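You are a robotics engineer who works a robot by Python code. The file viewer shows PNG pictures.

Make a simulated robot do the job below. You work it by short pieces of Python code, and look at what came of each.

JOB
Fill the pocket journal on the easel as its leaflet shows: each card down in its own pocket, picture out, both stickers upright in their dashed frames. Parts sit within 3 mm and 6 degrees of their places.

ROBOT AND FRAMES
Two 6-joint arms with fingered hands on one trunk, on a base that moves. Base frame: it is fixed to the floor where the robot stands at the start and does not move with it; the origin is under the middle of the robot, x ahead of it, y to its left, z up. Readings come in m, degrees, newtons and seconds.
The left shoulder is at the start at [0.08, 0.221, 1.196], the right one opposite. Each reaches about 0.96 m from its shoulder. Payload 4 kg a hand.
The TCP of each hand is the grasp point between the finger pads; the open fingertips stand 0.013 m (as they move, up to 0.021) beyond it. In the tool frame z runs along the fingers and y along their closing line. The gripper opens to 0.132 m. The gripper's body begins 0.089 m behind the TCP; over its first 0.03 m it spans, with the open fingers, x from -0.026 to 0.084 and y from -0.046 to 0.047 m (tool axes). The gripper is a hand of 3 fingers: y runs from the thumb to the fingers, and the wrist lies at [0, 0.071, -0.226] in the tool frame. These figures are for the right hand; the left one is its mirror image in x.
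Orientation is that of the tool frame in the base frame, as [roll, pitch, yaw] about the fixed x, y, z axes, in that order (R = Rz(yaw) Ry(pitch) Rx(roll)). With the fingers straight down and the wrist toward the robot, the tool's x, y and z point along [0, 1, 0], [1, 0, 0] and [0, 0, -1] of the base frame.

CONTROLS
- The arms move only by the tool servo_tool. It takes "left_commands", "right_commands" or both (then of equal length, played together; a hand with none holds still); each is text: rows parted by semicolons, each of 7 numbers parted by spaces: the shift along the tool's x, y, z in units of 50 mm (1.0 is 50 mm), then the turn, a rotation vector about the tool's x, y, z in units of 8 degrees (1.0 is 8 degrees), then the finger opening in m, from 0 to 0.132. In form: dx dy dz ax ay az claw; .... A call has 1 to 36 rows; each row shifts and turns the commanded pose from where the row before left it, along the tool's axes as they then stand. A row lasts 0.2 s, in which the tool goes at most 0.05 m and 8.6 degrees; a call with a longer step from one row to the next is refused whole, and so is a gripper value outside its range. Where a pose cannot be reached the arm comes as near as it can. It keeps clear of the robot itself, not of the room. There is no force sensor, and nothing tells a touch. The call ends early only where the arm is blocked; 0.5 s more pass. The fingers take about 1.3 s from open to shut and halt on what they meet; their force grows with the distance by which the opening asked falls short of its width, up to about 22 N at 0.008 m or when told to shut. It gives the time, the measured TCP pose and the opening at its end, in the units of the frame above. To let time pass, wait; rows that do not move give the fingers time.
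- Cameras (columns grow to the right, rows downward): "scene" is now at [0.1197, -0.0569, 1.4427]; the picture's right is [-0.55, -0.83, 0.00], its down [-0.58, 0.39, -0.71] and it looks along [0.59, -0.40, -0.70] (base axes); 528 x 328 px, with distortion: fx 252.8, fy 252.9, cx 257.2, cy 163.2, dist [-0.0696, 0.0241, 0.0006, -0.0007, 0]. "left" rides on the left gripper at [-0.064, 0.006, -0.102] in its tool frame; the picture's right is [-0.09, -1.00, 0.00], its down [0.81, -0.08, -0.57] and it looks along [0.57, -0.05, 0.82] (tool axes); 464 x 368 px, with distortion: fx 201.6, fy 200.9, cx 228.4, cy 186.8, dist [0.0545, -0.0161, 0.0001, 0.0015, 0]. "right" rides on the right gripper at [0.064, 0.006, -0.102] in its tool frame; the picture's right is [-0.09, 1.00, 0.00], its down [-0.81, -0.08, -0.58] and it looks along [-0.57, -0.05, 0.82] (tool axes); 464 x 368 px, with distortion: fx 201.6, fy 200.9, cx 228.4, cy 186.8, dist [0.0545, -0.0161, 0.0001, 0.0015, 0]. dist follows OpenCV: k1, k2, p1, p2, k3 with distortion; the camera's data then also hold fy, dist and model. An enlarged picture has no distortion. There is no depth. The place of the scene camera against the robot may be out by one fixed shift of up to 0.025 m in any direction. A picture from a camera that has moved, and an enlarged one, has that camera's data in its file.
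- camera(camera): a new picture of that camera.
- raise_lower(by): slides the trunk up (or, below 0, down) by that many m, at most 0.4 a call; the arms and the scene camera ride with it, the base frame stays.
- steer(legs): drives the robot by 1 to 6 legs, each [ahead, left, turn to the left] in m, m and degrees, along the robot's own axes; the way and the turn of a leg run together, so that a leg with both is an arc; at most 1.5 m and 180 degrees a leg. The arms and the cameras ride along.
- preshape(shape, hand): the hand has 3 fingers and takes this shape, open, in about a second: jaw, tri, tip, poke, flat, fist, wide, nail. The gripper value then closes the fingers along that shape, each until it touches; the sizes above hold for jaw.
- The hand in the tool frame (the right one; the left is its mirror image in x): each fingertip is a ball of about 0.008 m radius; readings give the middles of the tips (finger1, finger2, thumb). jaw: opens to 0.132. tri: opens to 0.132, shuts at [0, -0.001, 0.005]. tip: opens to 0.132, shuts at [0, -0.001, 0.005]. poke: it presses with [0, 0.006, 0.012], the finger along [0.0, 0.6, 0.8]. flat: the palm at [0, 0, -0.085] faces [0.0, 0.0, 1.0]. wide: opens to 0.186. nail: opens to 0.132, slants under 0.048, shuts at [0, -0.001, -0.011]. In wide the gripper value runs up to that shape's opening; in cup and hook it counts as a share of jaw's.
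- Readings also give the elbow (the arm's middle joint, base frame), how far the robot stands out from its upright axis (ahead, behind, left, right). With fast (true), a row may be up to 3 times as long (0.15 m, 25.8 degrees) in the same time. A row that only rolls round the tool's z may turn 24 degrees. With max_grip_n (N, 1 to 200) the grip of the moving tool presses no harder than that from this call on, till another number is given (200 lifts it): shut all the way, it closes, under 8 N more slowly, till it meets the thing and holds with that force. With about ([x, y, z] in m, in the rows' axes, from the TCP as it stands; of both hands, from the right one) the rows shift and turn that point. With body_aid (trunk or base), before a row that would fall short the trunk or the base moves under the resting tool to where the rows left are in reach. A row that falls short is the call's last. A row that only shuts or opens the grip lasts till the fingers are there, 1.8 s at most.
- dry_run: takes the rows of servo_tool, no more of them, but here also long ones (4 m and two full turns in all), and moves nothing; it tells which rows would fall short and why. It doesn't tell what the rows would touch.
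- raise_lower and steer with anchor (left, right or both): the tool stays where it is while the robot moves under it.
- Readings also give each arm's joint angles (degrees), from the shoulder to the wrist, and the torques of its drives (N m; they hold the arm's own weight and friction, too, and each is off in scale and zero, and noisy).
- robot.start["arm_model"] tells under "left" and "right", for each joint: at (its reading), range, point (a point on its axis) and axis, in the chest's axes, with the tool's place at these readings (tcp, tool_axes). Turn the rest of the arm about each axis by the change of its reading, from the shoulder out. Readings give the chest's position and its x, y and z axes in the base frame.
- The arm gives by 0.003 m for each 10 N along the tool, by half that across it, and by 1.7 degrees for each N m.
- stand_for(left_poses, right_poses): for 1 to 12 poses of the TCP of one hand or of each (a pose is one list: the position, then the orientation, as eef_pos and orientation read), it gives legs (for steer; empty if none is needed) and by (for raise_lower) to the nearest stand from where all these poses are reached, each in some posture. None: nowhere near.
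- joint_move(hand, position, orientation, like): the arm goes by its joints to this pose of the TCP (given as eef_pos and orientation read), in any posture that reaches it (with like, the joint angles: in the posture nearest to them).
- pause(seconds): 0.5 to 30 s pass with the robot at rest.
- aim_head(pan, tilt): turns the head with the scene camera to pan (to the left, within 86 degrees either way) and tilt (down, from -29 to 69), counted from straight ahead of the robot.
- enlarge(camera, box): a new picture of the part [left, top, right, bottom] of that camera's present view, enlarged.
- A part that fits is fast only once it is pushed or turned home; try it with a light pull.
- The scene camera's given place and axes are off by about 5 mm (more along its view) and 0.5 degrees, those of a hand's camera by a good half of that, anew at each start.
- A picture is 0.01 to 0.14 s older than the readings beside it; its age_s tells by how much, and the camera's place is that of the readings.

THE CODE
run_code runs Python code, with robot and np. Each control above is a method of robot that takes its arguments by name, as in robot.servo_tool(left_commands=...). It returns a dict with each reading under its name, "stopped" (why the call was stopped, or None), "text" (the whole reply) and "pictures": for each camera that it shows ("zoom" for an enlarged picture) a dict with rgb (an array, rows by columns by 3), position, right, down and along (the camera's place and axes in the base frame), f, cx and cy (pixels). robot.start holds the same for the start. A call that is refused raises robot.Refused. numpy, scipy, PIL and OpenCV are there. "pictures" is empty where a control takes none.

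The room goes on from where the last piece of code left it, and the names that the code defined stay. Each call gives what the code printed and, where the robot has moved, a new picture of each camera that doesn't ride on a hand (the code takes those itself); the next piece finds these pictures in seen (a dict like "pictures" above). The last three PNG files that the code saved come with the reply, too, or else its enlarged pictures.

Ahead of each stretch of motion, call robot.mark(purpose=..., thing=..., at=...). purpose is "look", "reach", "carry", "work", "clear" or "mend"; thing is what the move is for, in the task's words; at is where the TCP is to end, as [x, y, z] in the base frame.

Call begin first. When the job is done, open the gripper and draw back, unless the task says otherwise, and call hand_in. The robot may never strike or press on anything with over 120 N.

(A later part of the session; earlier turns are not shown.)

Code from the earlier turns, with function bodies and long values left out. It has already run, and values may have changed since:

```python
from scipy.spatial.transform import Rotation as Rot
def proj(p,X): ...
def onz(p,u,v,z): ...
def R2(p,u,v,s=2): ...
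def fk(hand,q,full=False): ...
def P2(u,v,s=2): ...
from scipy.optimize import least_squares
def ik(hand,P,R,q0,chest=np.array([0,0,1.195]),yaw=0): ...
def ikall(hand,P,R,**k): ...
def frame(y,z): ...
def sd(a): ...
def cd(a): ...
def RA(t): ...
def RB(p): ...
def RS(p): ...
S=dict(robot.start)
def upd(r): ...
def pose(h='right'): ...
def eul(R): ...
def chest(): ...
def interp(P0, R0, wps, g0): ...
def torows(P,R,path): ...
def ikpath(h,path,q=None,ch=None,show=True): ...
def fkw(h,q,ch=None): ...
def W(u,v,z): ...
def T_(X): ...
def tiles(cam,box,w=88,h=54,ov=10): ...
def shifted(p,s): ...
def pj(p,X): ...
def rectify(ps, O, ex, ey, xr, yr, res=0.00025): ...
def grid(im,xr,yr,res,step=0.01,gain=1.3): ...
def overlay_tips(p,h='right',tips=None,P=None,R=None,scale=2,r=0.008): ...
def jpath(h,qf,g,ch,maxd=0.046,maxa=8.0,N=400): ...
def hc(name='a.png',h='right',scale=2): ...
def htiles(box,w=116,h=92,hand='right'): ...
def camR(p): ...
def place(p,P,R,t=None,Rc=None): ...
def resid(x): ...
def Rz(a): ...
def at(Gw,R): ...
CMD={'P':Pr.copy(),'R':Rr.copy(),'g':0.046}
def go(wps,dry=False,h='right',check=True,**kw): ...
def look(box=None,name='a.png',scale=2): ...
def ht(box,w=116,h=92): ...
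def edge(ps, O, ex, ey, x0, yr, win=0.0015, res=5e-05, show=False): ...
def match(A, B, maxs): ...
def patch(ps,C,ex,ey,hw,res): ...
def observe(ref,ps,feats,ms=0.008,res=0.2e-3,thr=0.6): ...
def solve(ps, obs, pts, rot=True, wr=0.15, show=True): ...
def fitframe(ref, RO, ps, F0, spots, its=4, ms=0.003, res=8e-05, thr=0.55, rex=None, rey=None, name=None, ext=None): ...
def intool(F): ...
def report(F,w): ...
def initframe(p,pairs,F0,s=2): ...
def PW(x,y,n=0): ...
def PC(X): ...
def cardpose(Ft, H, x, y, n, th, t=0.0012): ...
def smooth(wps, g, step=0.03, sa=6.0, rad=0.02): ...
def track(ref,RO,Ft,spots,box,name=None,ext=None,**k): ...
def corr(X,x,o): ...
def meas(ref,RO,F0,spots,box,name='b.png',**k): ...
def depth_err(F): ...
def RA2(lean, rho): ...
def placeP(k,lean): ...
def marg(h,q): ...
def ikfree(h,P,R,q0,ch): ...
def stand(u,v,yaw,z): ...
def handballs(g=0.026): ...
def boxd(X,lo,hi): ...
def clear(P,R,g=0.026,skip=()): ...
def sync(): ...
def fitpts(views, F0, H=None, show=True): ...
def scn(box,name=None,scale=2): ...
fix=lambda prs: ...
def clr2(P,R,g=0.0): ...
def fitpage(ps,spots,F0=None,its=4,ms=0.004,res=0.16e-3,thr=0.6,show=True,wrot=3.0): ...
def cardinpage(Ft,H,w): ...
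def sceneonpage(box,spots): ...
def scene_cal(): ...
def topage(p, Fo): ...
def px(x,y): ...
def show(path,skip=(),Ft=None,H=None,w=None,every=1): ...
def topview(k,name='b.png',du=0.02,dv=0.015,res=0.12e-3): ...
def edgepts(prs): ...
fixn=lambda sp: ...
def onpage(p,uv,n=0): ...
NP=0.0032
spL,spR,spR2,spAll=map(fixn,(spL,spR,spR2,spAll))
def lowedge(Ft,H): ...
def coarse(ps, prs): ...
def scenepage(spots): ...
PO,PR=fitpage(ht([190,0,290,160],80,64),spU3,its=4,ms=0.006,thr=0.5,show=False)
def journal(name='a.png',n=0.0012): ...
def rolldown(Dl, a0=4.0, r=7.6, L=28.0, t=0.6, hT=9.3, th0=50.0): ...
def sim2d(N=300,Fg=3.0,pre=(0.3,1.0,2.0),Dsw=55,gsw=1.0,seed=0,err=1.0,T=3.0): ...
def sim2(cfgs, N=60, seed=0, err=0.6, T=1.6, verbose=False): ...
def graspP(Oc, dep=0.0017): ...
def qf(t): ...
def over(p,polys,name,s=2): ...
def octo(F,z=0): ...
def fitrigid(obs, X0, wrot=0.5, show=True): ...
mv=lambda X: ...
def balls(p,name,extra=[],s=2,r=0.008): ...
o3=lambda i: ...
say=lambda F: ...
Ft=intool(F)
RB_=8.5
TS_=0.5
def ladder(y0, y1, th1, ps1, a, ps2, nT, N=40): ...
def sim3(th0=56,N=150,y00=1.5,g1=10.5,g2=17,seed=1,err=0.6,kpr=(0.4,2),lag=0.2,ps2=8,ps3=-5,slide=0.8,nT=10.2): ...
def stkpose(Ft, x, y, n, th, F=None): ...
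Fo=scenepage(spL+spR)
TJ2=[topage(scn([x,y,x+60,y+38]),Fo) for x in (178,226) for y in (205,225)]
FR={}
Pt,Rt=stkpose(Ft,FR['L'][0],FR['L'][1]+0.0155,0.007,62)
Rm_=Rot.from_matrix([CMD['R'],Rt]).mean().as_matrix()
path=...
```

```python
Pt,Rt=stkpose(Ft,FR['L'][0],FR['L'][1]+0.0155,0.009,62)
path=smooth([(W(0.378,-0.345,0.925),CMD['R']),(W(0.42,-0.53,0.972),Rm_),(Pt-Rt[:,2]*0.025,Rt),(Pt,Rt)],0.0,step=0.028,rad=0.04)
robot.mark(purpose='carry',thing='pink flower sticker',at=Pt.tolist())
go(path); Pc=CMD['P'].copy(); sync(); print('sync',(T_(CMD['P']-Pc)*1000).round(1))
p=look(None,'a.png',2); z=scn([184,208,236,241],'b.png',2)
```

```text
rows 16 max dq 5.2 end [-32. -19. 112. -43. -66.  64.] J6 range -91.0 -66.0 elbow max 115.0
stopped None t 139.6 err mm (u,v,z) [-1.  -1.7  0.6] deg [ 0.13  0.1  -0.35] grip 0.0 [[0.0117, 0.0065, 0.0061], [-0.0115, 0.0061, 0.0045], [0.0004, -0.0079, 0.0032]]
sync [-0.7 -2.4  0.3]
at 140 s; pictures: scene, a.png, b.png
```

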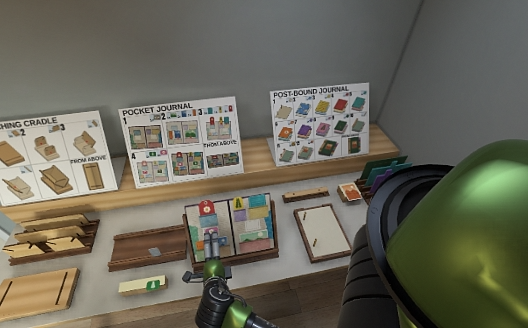

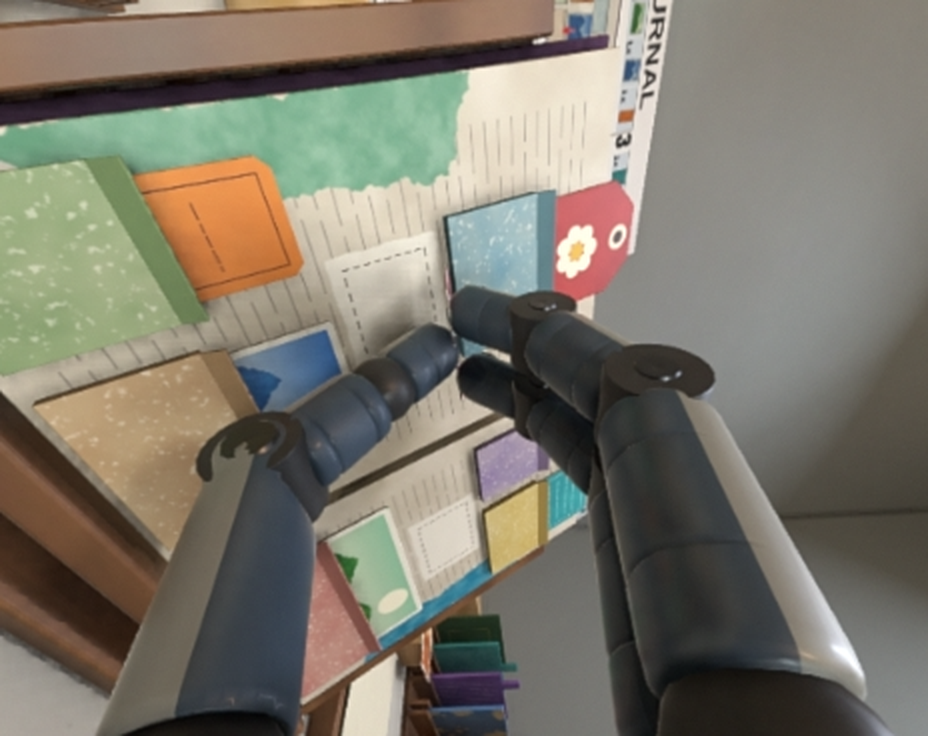

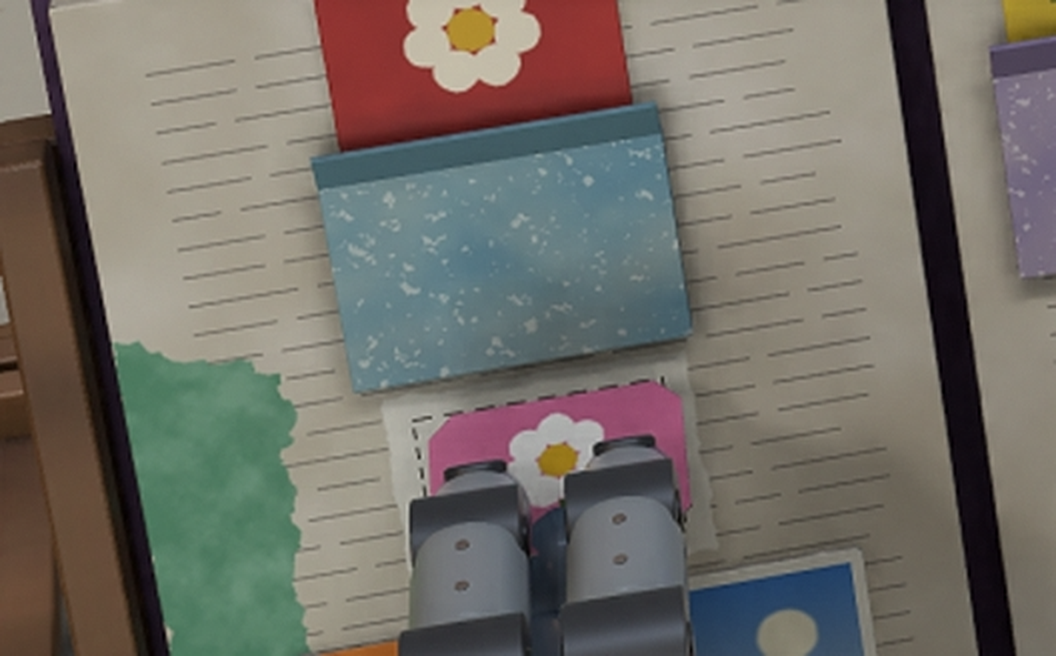

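```python
print(spL,spR)
THp=ht([10,70,300,300])
sp=[(0.026,0.024,NP,0.011),(0.018,0.014,NP,0.008),(0.034,0.03,NP,0.007),(0.07,0.024,NP,0.011),(0.066,0.012,NP,0.008),(0.085,0.02,NP,0.009),(0.048,0.135,NP,0.009),(0.048,0.146,NP,0.008),(0.06,0.14,NP,0.008),(0.161,0.137,NP,0.011),(0.222,0.137,NP,0.012),(0.2,0.024,NP,0.012),
 (0.0437,0.0845,0,0.006),(0.0437,0.1125,0,0.0045),(0.022,0.10,0,0.008),(0.022,0.125,0,0.008),(0.218,0.0845,0,0.007),(0.218,0.1125,0,0.006),(0.178,0.0845,0,0.007)]
Fh=fitpage(THp,sp,(PO,PR),ms=0.005)
PO,PR=Fh
pB=look([188,112,256,166],None)
fr=lambda k:[PW(FR[k][0]+a*0.02,FR[k][1]+b*0.014,0) for a in(-1,1) for b in(-1,1)]
Fs=(CMD['P']+CMD['R']@Ft[0],CMD['R']@Ft[1])
over(pB,[octo(Fs),fr('L')],'a.png')
Fo=scenepage(spR+[s for s in spL if s[1]>0.1 or s[0]<0.03]); z=topage(scn([198,222,226,240]),Fo); over(z,[octo(Fs),fr('L')],'b.png')
def sayp(F):
    top=PC(F[0]+F[1]@np.array([0,0.014,-0.0005]))*1000; A=PR.T@F[1]
    print('top edge (x,y,n)',top.round(2),'theta %.1f'%np.degrees(np.arctan2(-A[2,1],A[1,1])),'turn %.1f roll %.1f'%(np.degrees(A[1,0]),np.degrees(A[2,0])))
sayp(Fs)
```

```text
[(0.044, 0.0845, 0, 0.005), (0.084, 0.0845, 0, 0.005), (0.044, 0.111, 0, 0.004), (0.084, 0.111, 0, 0.004), (0.045, 0.147, 0.0032, 0.006), (0.08, 0.147, 0.0032, 0.006), (0.045, 0.129, 0.0032, 0.006), (0.08, 0.129, 0.0032, 0.006), (0.064, 0.022, 0.0032, 0.008), (0.085, 0.022, 0.0032, 0.008), (0.105, 0.022, 0.0032, 0.008), (0.02, 0.125, 0, 0.006)] [(0.178, 0.0845, 0, 0.005), (0.218, 0.0845, 0, 0.005), (0.178, 0.111, 0, 0.004), (0.218, 0.111, 0, 0.004), (0.162, 0.139, 0.0032, 0.009), (0.205, 0.139, 0.0032, 0.008), (0.24, 0.139, 0.0032, 0.008), (0.16, 0.022, 0.0032, 0.008), (0.198, 0.022, 0.0032, 0.008), (0.235, 0.022, 0.0032, 0.008)]
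page scores [0.28, 0.08, 0.94, 0.69, 0.94, 0.43, 0.94, 0.93, 0.57, 0.9, 0.94, 0.01, 0.96, 0.89, 0.96, 0.48, 0.95, 0.93, 0.96] res [0.05 0.02 0.02 0.05 0.07 0.07 0.03 0.03 0.03 0.04 0.1  0.02 0.1 ] 
 origin [ 0.4589 -0.5179  0.8618] turn deg (page axes) [ 0.18 -0.39  0.06]
top edge (x,y,n) [ 66.75 115.91   7.48] theta 62.0 turn -0.3 roll 0.1
at 140 s; pictures: a.png, b.png
```

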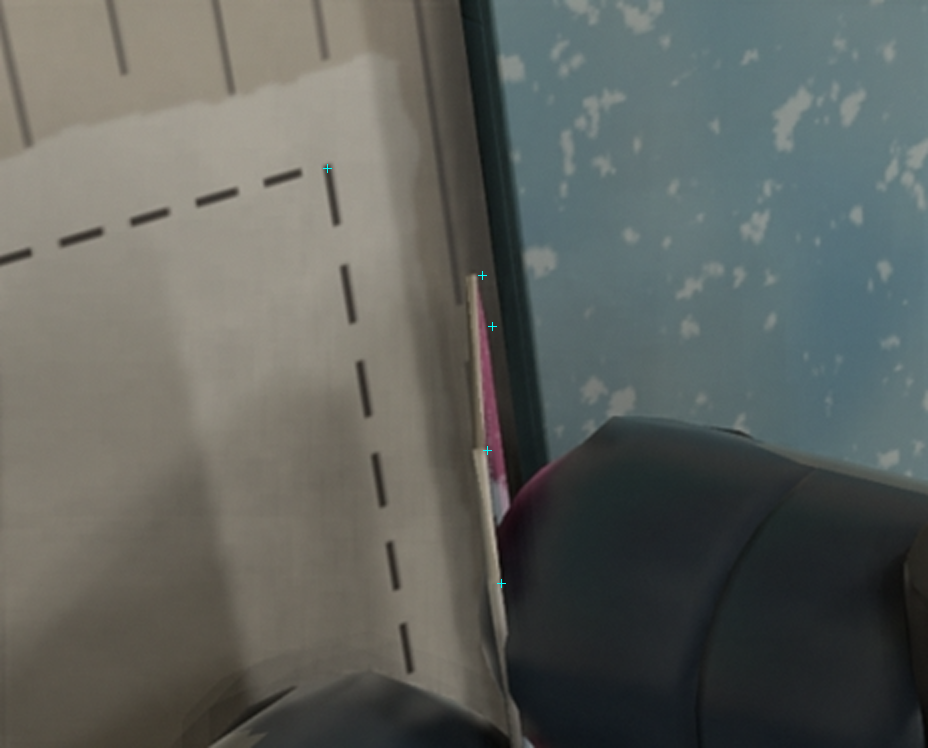

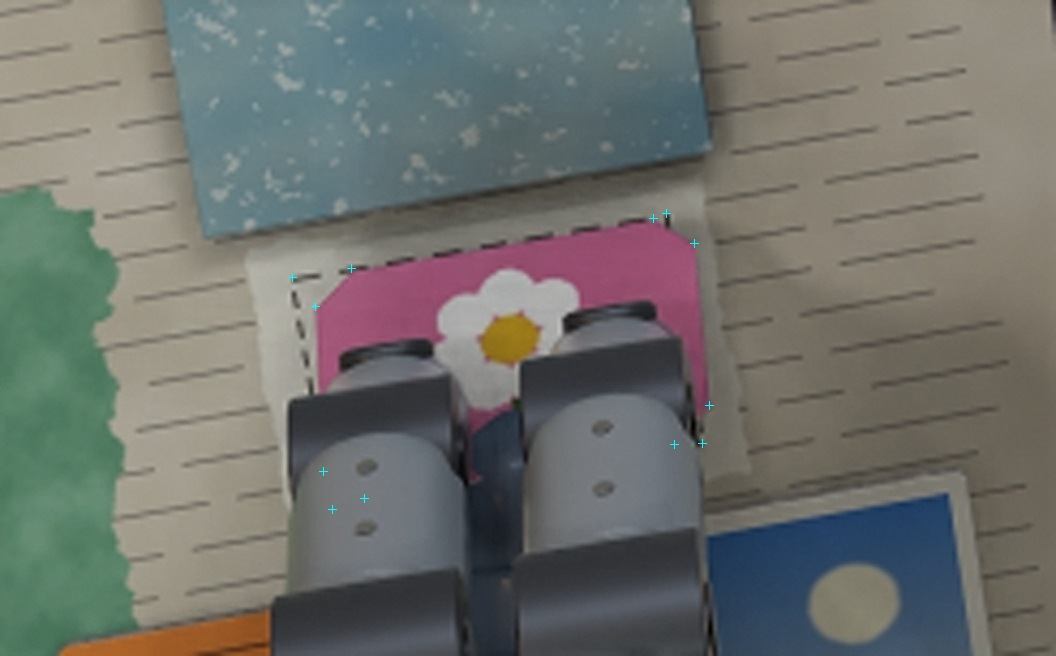

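```python
spH={'L':[s for i,s in enumerate(sp) if i not in(0,1,11,15)]}
spS={'L':spR+[s for s in spL if s[1]>0.12 or s[0]<0.03]}
def state(k,Fs=None,box=[188,112,256,166],sbox=None):
    global PO,PR,pB,zS
    PO,PR=fitpage(ht([10,60,320,320]),spH[k],(PO,PR),ms=0.003,show=False,thr=0.8)
    tips=PC(CMD['P']+np.array(S['right_fingertips'])@CMD['R'].T)*1000; A=PR.T@CMD['R']
    print('page',T_(PO),'tips',tips.round(1).tolist(),'psi %.1f'%np.degrees(np.arctan2(A[2,1],A[1,1])),'tool x',A[:,0].round(3))
    pB=look(box,None); Fo=scenepage(spS[k]); c=proj(topage(scn([150,170,330,282]),Fo),PW(FR[k][0],FR[k][1]+0.003,0)).ravel()
    zS=topage(scn(sbox or ([198,222,226,240] if k=='L' else [238,216,266,234])),Fo)
    ex=[fr(k)]
    if Fs is not None: sayp(Fs); ex.append(octo(Fs))
    over(pB,ex,'a.png'); over(zS,ex,'b.png')
held=lambda:(CMD['P']+CMD['R']@Ft[0],CMD['R']@Ft[1])
Pa,Ra=stkpose(Ft,FR['L'][0],FR['L'][1]+0.0155,0.003,62); Pt,Rt=stkpose(Ft,FR['L'][0],FR['L'][1]+0.0155,0.0,62)
robot.mark(purpose='carry',thing='pink flower sticker',at=Pt.tolist())
go([(Pa,Ra,0.0,0.003),(Pt,Rt,0.0,0.002)])
state('L',held())
```

```text
rows 4 max dq 1.0 end [-32. -18. 111. -43. -65.  64.] J6 range -66.0 -65.0 elbow max 112.0
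stopped None t 140.8 err mm (u,v,z) [ 1.3 -0.5  0.6] deg [ 0.11 -0.01  0.14] grip 0.0 [[0.0117, 0.0065, 0.0061], [-0.0115, 0.0061, 0.0045], [0.0004, -0.0079, 0.0032]]
page [ 0.4589 -0.5188  0.862 ] tips [[51.3, 110.2, 22.7], [74.5, 108.5, 23.6], [62.3, 96.0, 17.9]] psi 29.7 tool x [-1.     0.02   0.011]
top edge (x,y,n) [ 63.01 113.8   -0.48] theta 62.0 turn -0.1 roll -0.3
at 141 s; pictures: scene, a.png, b.png
```

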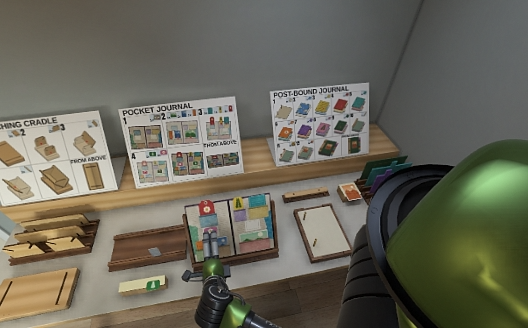

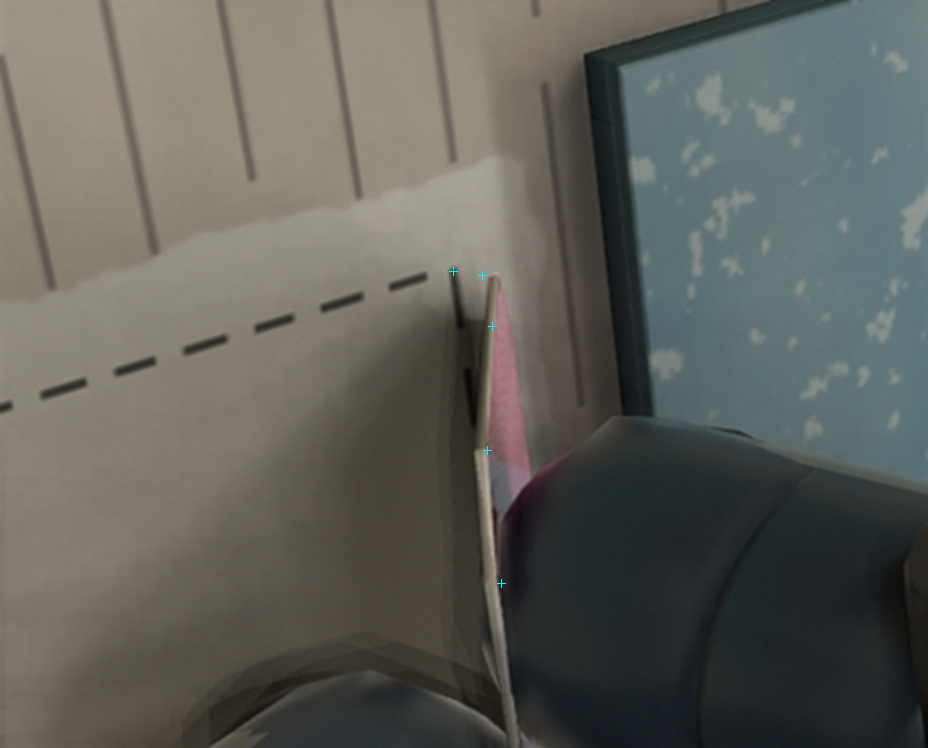

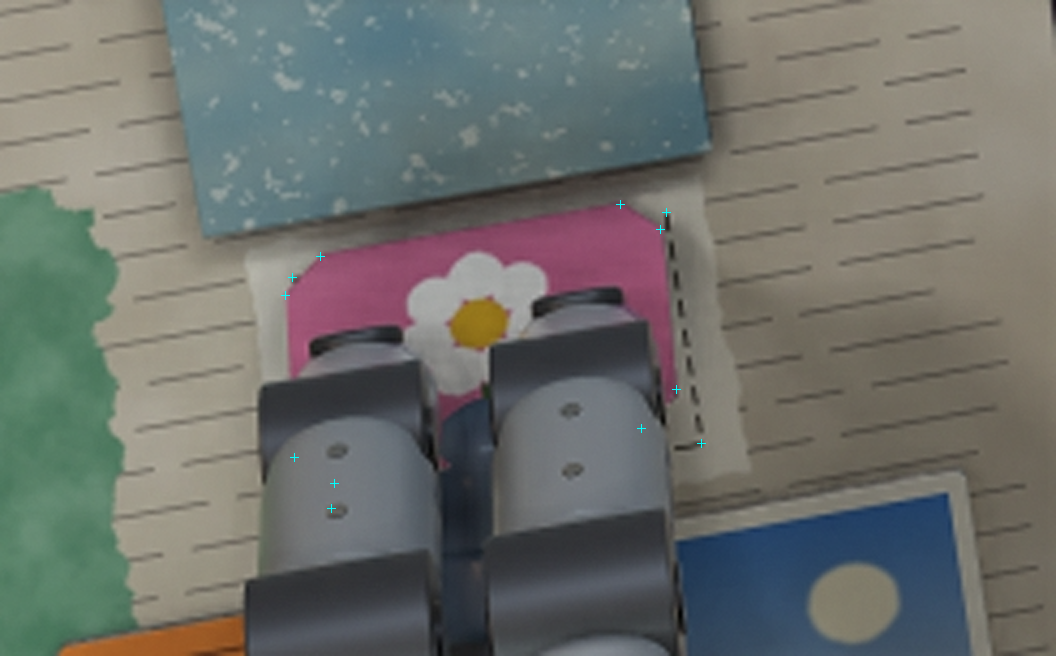

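```python
def Rpsi(ps): 
    y=PR[:,1]*cd(ps)+PR[:,2]*sd(ps); x=-PR[:,0]; return np.array([x,y,np.cross(x,y)]).T
tT=lambda g:np.array([0,-0.0089-g/2,0.0045]); tF=lambda g:np.array([0,0.0082+g/2,0.005])
def ladderpath(k,ytop,th0,a0,g1=0.012,yend=None,ps2=9,nT=10.3,n=7):
    T1=PC(CMD['P']+CMD['R']@tT(g1))*1000; A=PR.T@CMD['R']; ps0=np.degrees(np.arctan2(A[2,1],A[1,1]))
    ev=lambda t:np.array([cd(t),-sd(t)]); mv_=lambda t:np.array([sd(t),cd(t)])
    ya,th1=least_squares(lambda x:np.array([x[0],0.25])+ev(x[1])*(-28+a0-RB_*np.radians(th0-x[1]))-8.75*mv_(x[1])-T1[1:],[ytop,50]).x
    a1=a0-RB_*np.radians(th0-th1); yend=min(ya-0.5,FR[k][1]*1000+14.3) if yend is None else yend
    Ld=ladder(ya,yend,th1,ps0,a1,ps2,nT,N=n); print('after opening: top %.1f th %.1f a %.1f psi %.1f'%(ya,th1,a1,ps0))
    path=[(CMD['P'],CMD['R'],g1)]; dR=Rot.from_matrix(Rpsi(ps0).T@CMD['R']).as_rotvec()
    for i,(Tc,ps,th) in enumerate(Ld[1:]):
        R=Rpsi(ps)@Rot.from_rotvec(dR*(1-(i+1)/n)).as_matrix(); path.append((PW(T1[0]/1000,Tc[0]/1000,Tc[1]/1000)-R@tT(g1),R,g1)); print(Tc.round(1),round(ps,1),round(th,1),clear(*path[-1]))
    return path
path=ladderpath('L',114.7,60,3.9); go(path,dry=True);
```

```text
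after opening: top 114.7 th 47.1 a 2.0 psi 29.7
[89.3 13.6] 24.2 46.0 ('page', 6.2, 0)
[88.  13.5] 19.5 44.3 ('page', 6.1, 0)
[86.6 13.3] 15.0 42.3 ('page', 5.9, 0)
[85.2 13. ] 10.6 40.2 ('page', 5.6, 0)
[84.1 12.3] 9.0 37.8 ('page', 4.9, 0)
[83.1 11.4] 9.0 35.4 ('page', 3.9, 0)
[82.2 10.3] 9.0 32.8 ('page', 2.9, 0)
rows 8 max dq 6.6 end [-25. -13. 118. -22. -85.  46.] J6 range -85.0 -65.0 elbow max 118.0
every row is in reach
right fingertips at the last pose, as now bent (base frame): [[0.554, -0.515, 0.959], [0.556, -0.539, 0.959], [0.549, -0.527, 0.945]]
at 141 s; pictures: scene
```

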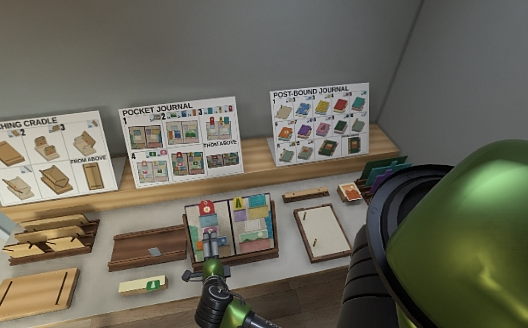

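```python
robot.mark(purpose='work',thing='pink flower sticker',at=path[-1][0].tolist())
go(path); state('L',None,box=[170,104,290,200])
```

```text
rows 8 max dq 6.6 end [-25. -13. 118. -22. -85.  46.] J6 range -85.0 -65.0 elbow max 118.0
stopped None t 143.6 err mm (u,v,z) [0.3 0.9 0.7] deg [ 0.15 -0.09  0.23] grip 0.0099 [[0.0124, 0.014, 0.0063], [-0.0117, 0.014, 0.0056], [-0.0007, -0.0152, 0.0051]]
page [ 0.4583 -0.5177  0.8628] tips [[51.2, 110.6, 12.4], [75.3, 110.4, 13.2], [64.3, 81.5, 9.0]] psi 9.1 tool x [-1.     0.001 -0.003]
at 144 s; pictures: scene, a.png, b.png
```

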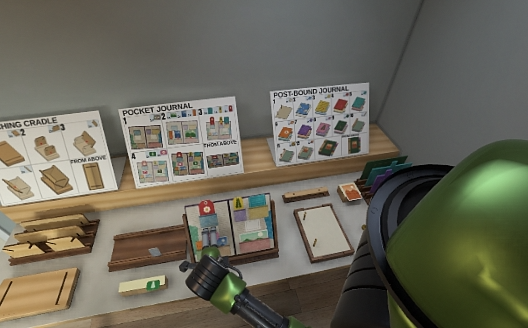

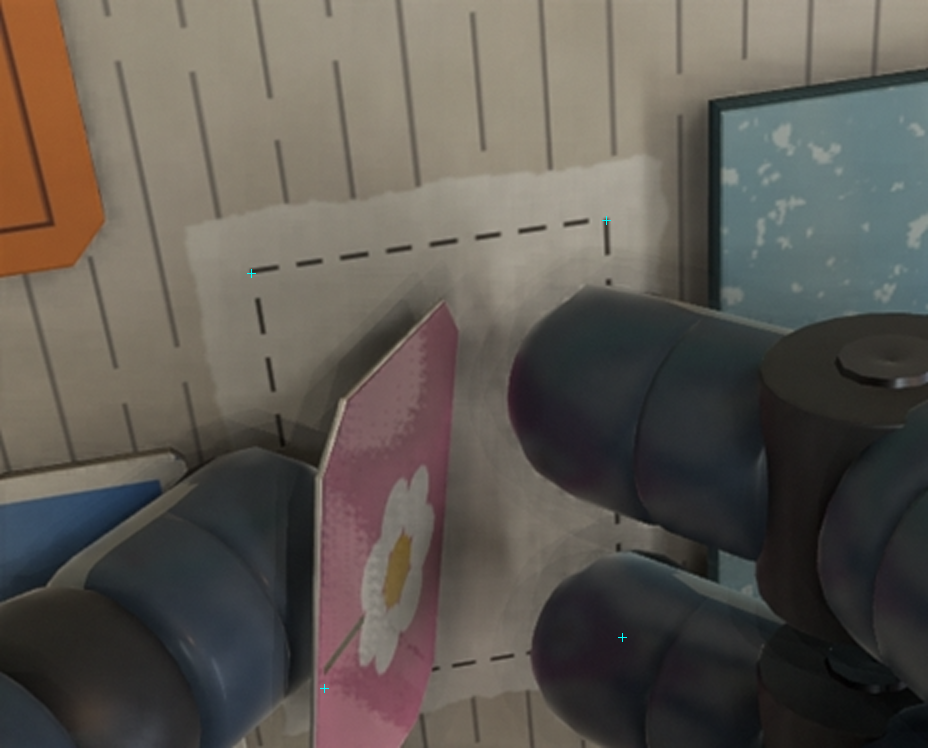

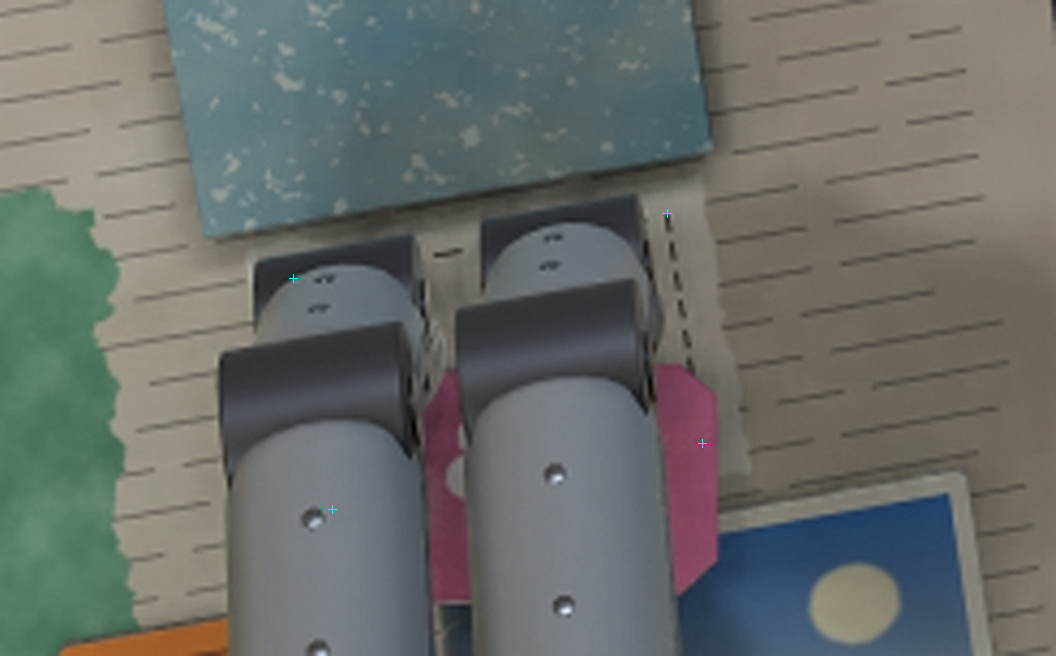

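```python
pB=look([176,128,266,200],'a.png'); pC=look([176,168,266,240],'b.png'); Fo=scenepage(spS['L']); zS=topage(scn([200,226,228,244],'c.png'),Fo)
```

```text
at 144 s; pictures: a.png, b.png, c.png
```

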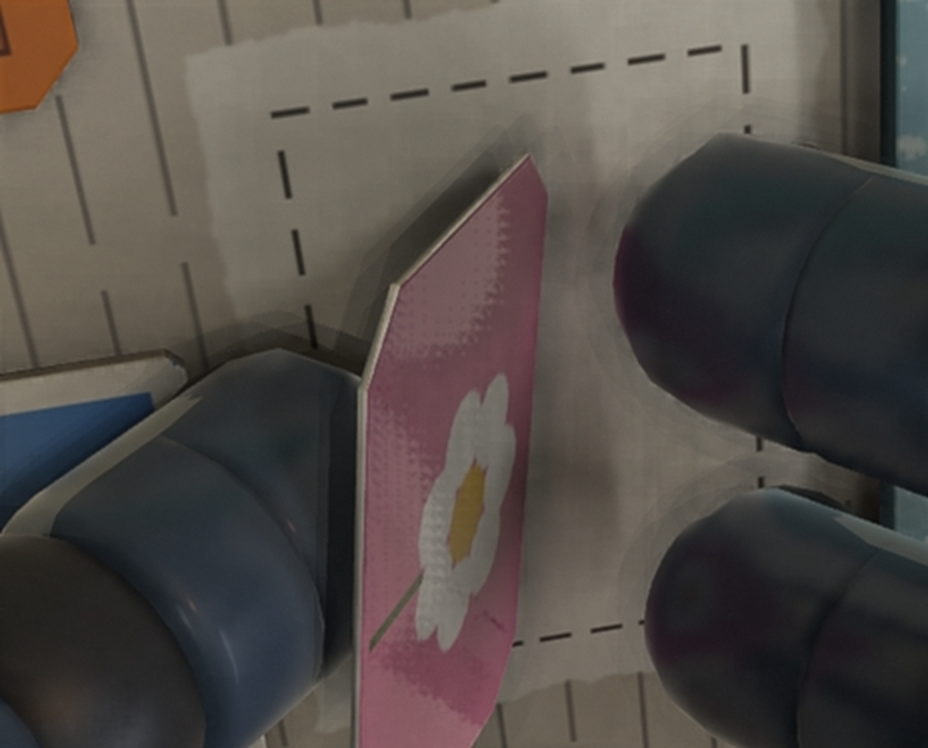

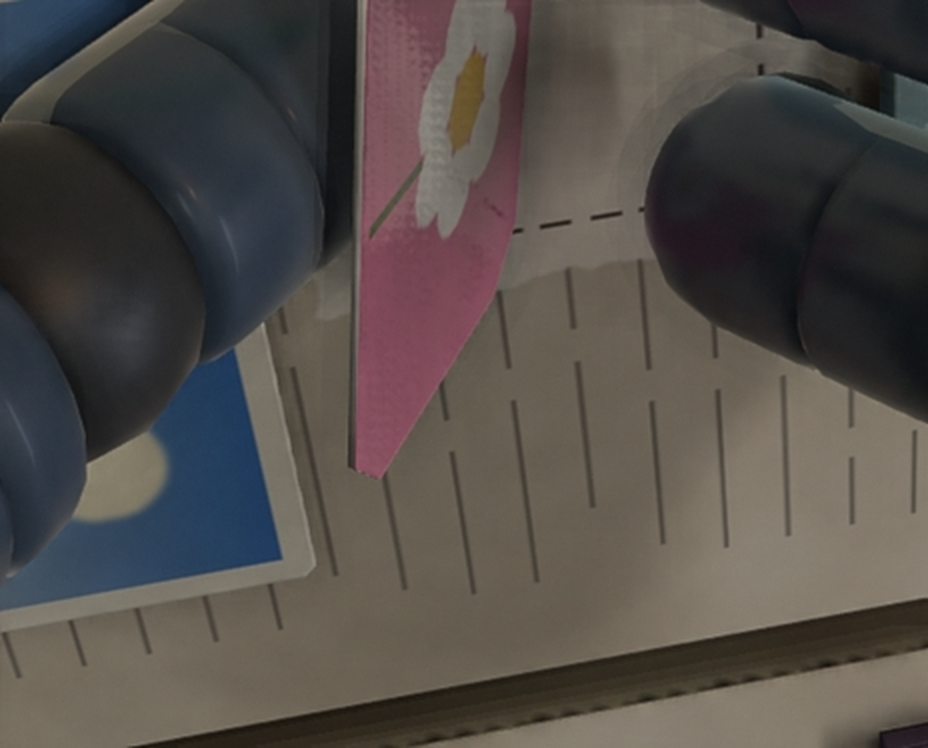

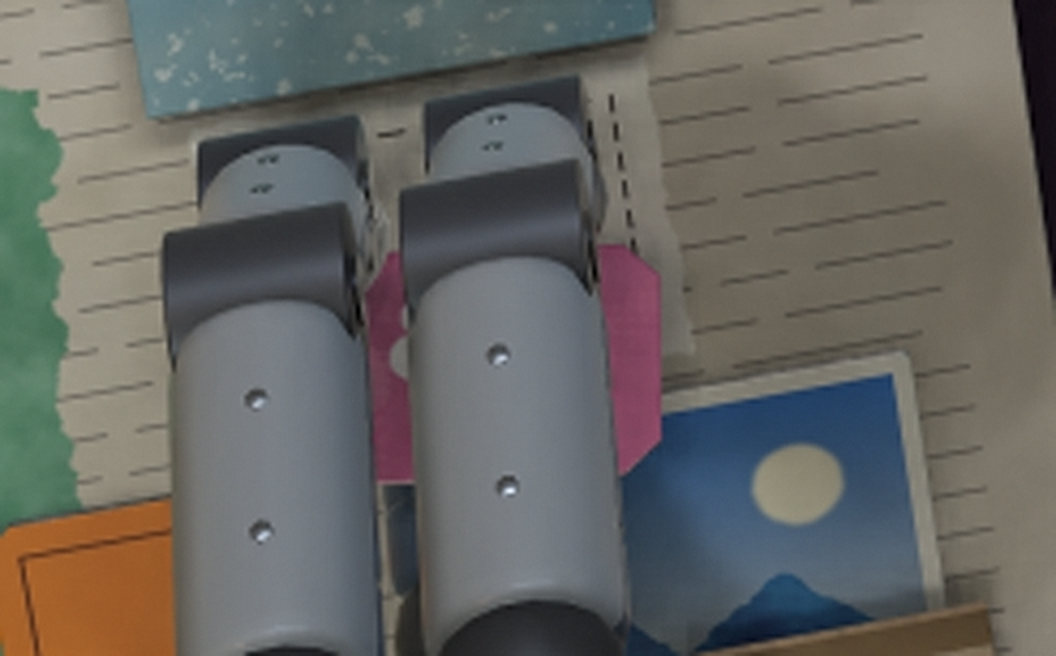

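```python
def fit2(views,F0):
    def f(x):
        Oc=F0[0]+x[:3];Rm=Rot.from_rotvec(x[3:6]).as_matrix()@F0[1];out=[]
        for p,prs,w in views:
            for i,uv in prs:
                o,d=R2(p,*uv); out.append(np.cross(Oc+Rm@np.array(o3(i))-o,d)*1000/w)
        return np.r_[np.concatenate(out),x[3:]*0.3]
    s=least_squares(f,np.zeros(6),x_scale=[1e-3]*3+[1e-2]*3,loss='soft_l1'); x=s.x
    F=(F0[0]+x[:3],Rot.from_rotvec(x[3:6]).as_matrix()@F0[1]); print('res',np.linalg.norm(s.fun[:-3].reshape(-1,3),axis=1).round(1)); sayp(F)
    for t in S['right_fingertips']: print('  tip in sticker axes',(F[1].T@(CMD['P']+CMD['R']@np.array(t)-F[0])*1000).round(1))
    print('  corners',(PC(octo(F,-0.0005))*1000).round(1).tolist()); return F
def guess(x,y,n,th):
    Rc=PR@Rot.from_euler('x',-th,degrees=True).as_matrix(); return (PW(x,y,n)-Rc@np.array([0,0.014,-0.0005]),Rc)
Fs=fit2([(pB,[(6,(531,155)),(5,(547,194)),(7,(400,287)),(0,(367,391))],0.1),(pC,[(1,(357,469)),(2,(381,479)),(3,(497,297)),(4,(514,228))],0.1),(zS,[(4,(627,245)),(3,(661,275)),(2,(661,440)),(1,(622,476))],0.25)],guess(0.068,0.098,0,58))
print('world tilt',T_(Fs[1].T).round(3))
```

```text
res [0.5 1.3 0.7 0.3 0.9 0.9 3.7 4.1 2.  0.5 1.  1.5]
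top edge (x,y,n) [66.77 97.02  0.1 ] theta 62.4 turn -9.2 roll 0.4
  tip in sticker axes [-17.5   8.1  14.9]
  tip in sticker axes [ 6.3  9.3 18.5]
  tip in sticker axes [  0.1  -1.3 -10.2]
  corners [[48.7, 86.7, 24.7], [80.3, 81.5, 25.0], [84.5, 82.7, 21.5], [86.2, 92.0, 3.8], [82.6, 94.4, 0.2], [51.0, 99.6, -0.0], [46.7, 98.4, 3.5], [45.1, 89.2, 21.1]]
world tilt [[-0.094 -0.987 -0.129]
 [ 0.995 -0.089 -0.039]
 [ 0.027 -0.132  0.991]]
at 144 s; pictures: none, as the robot has not moved
```

```python
robot.mark(purpose='mend',thing='pink flower sticker',at=CMD['P'].tolist())
go([(CMD['P'],CMD['R'],0.0)],max_grip_n=8)
state('L',None,box=[176,128,286,216]); balls(pB,'c.png',r=0.0085)
```

```text
rows 1 max dq 0.5 end [-25. -13. 118. -22. -85.  46.] J6 range -85.0 -85.0 elbow max 118.0
stopped None t 144.8 err mm (u,v,z) [0.2 0.8 0.5] deg [ 0.15 -0.09  0.23] grip 0.0 [[0.0125, 0.0054, 0.0049], [-0.0125, 0.0069, 0.005], [-0.0002, -0.0064, 0.0027]]
page [ 0.4584 -0.5176  0.8629] tips [[51.1, 101.7, 12.4], [76.1, 103.2, 12.6], [63.8, 89.7, 12.8]] psi 9.1 tool x [-1.     0.    -0.003]
at 145 s; pictures: scene, a.png, b.png, c.png
```

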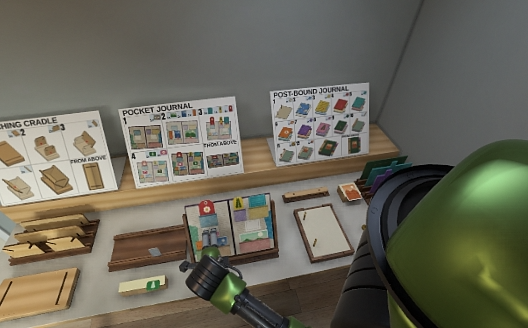

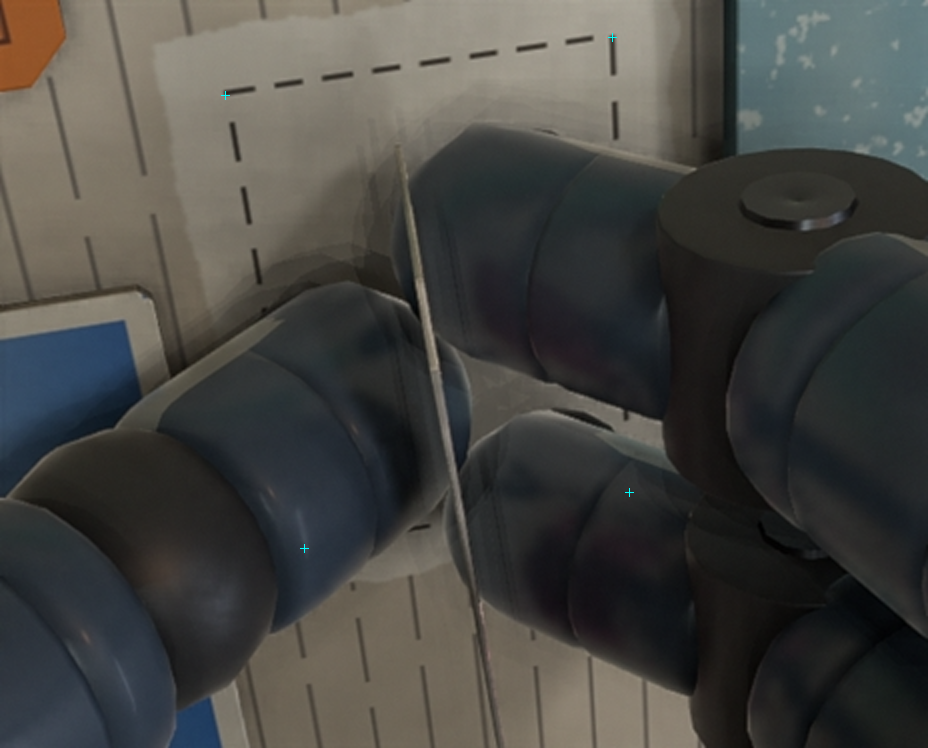

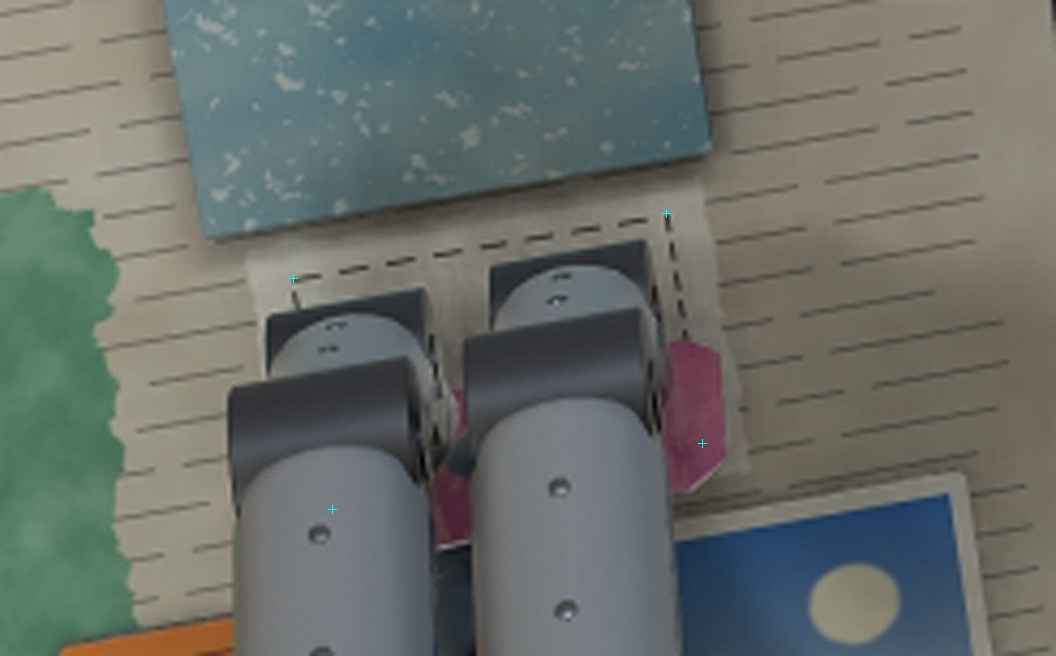

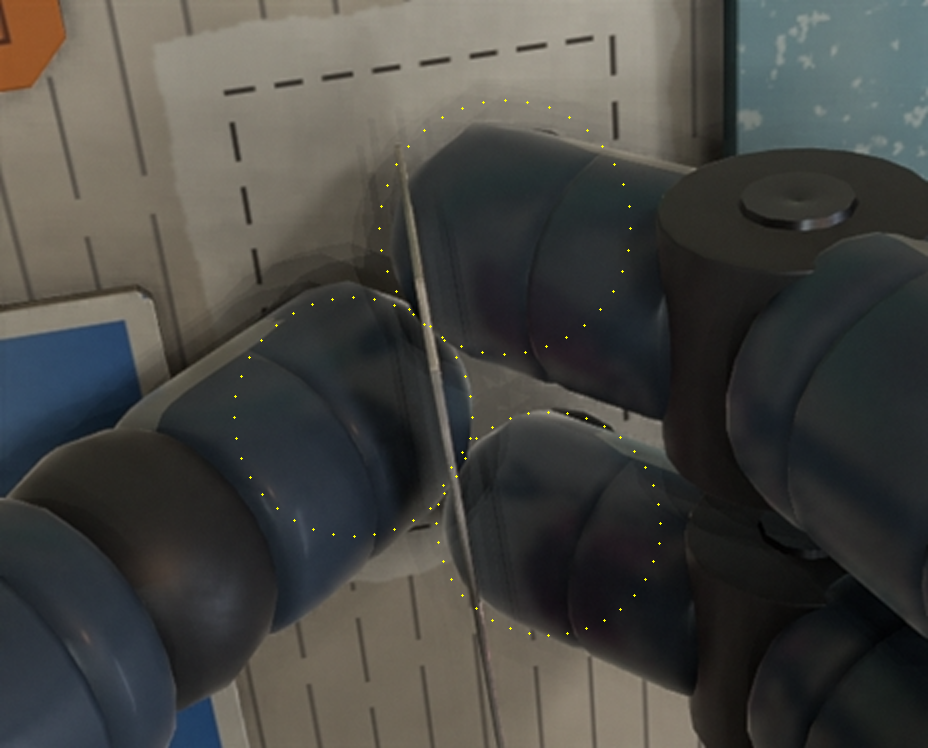

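```python
pA=look([180,110,284,194],'a.png'); pC=look([200,160,290,232],'b.png'); Fo=scenepage(spS['L']); zS=topage(scn([204,226,228,241],'c.png'),Fo)
```

```text
at 145 s; pictures: a.png, b.png, c.png
```

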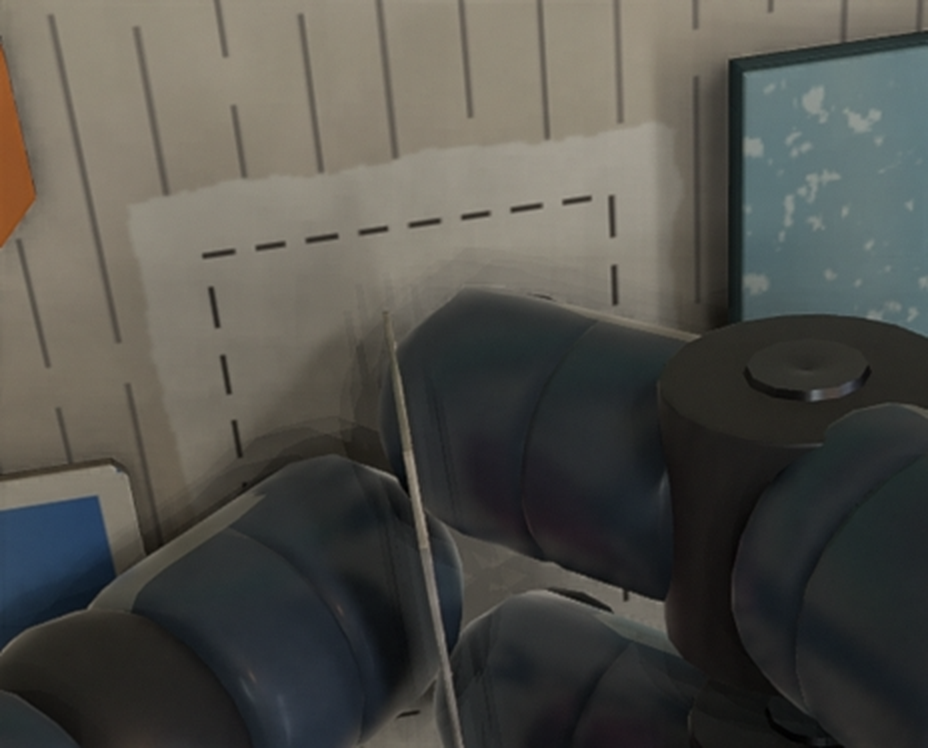

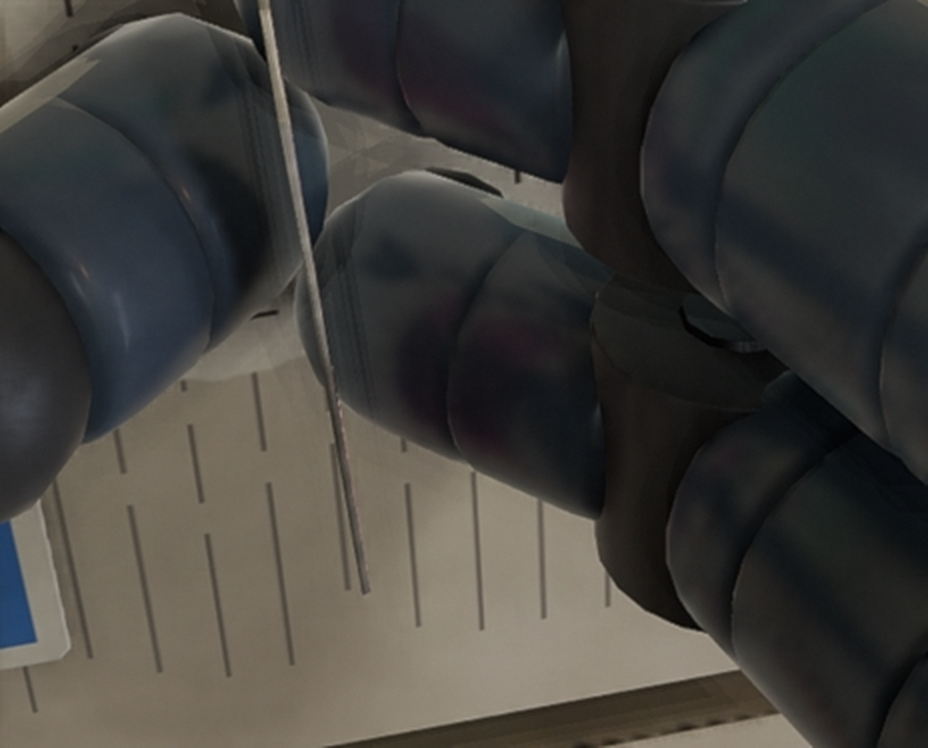

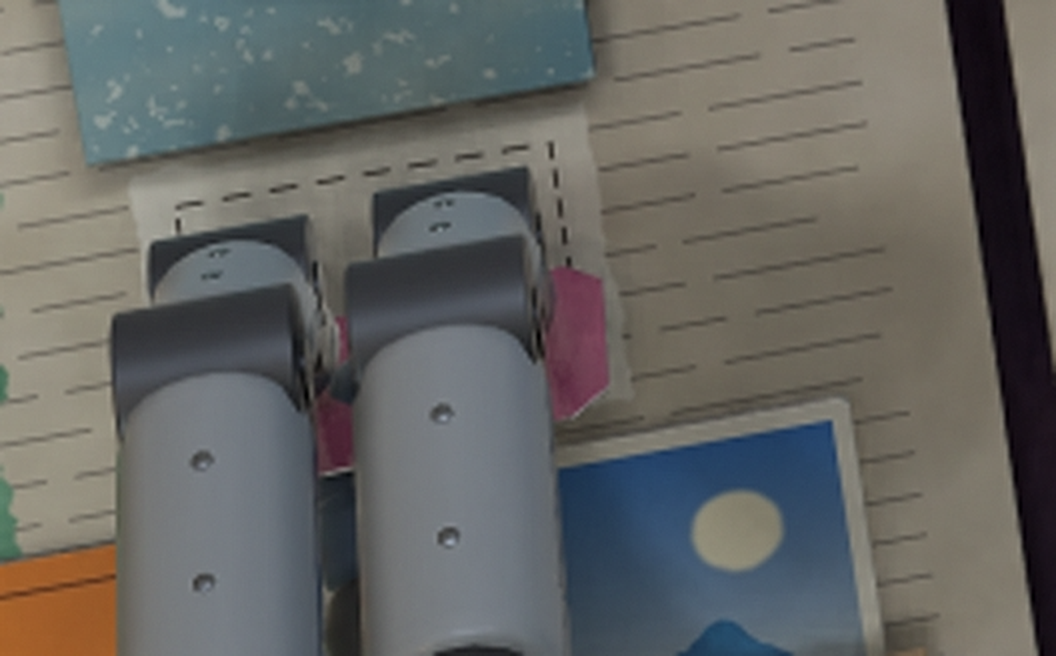

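```python
Fs=fit2([(pA,[(6,(388,311)),(7,(412,452)),(0,(430,549))],0.1),(pC,[(2,(370,593))],0.2),(zS,[(4,(568,267)),(3,(601,279)),(2,(608,388)),(1,(570,418))],0.25)],guess(0.068,0.094,0,80))
say(Fs); Ft=intool(Fs); over(pA,[octo(Fs)],'a.png'); over(zS,[octo(Fs)],'b.png')
```

```text
res [0.6 0.5 1.  1.2 2.2 0.5 1.  1. ]
top edge (x,y,n) [67.16 96.69  1.44] theta 86.1 turn 2.8 roll 0.2
  tip in sticker axes [-15.8   3.4   6. ]
  tip in sticker axes [9.3 3.3 6.3]
  tip in sticker axes [-3.7  2.2 -6.5]
  corners [[51.2, 94.0, 29.3], [83.2, 95.6, 29.4], [87.2, 96.0, 25.4], [87.1, 97.4, 5.5], [83.1, 97.5, 1.5], [51.2, 95.9, 1.4], [47.2, 95.5, 5.4], [47.2, 94.1, 25.3]]
in tool [-3.55  0.46  1.11] ex [-0.999  0.048  0.008] ey [ 0.003 -0.09   0.996]
at 145 s; pictures: a.png, b.png
```

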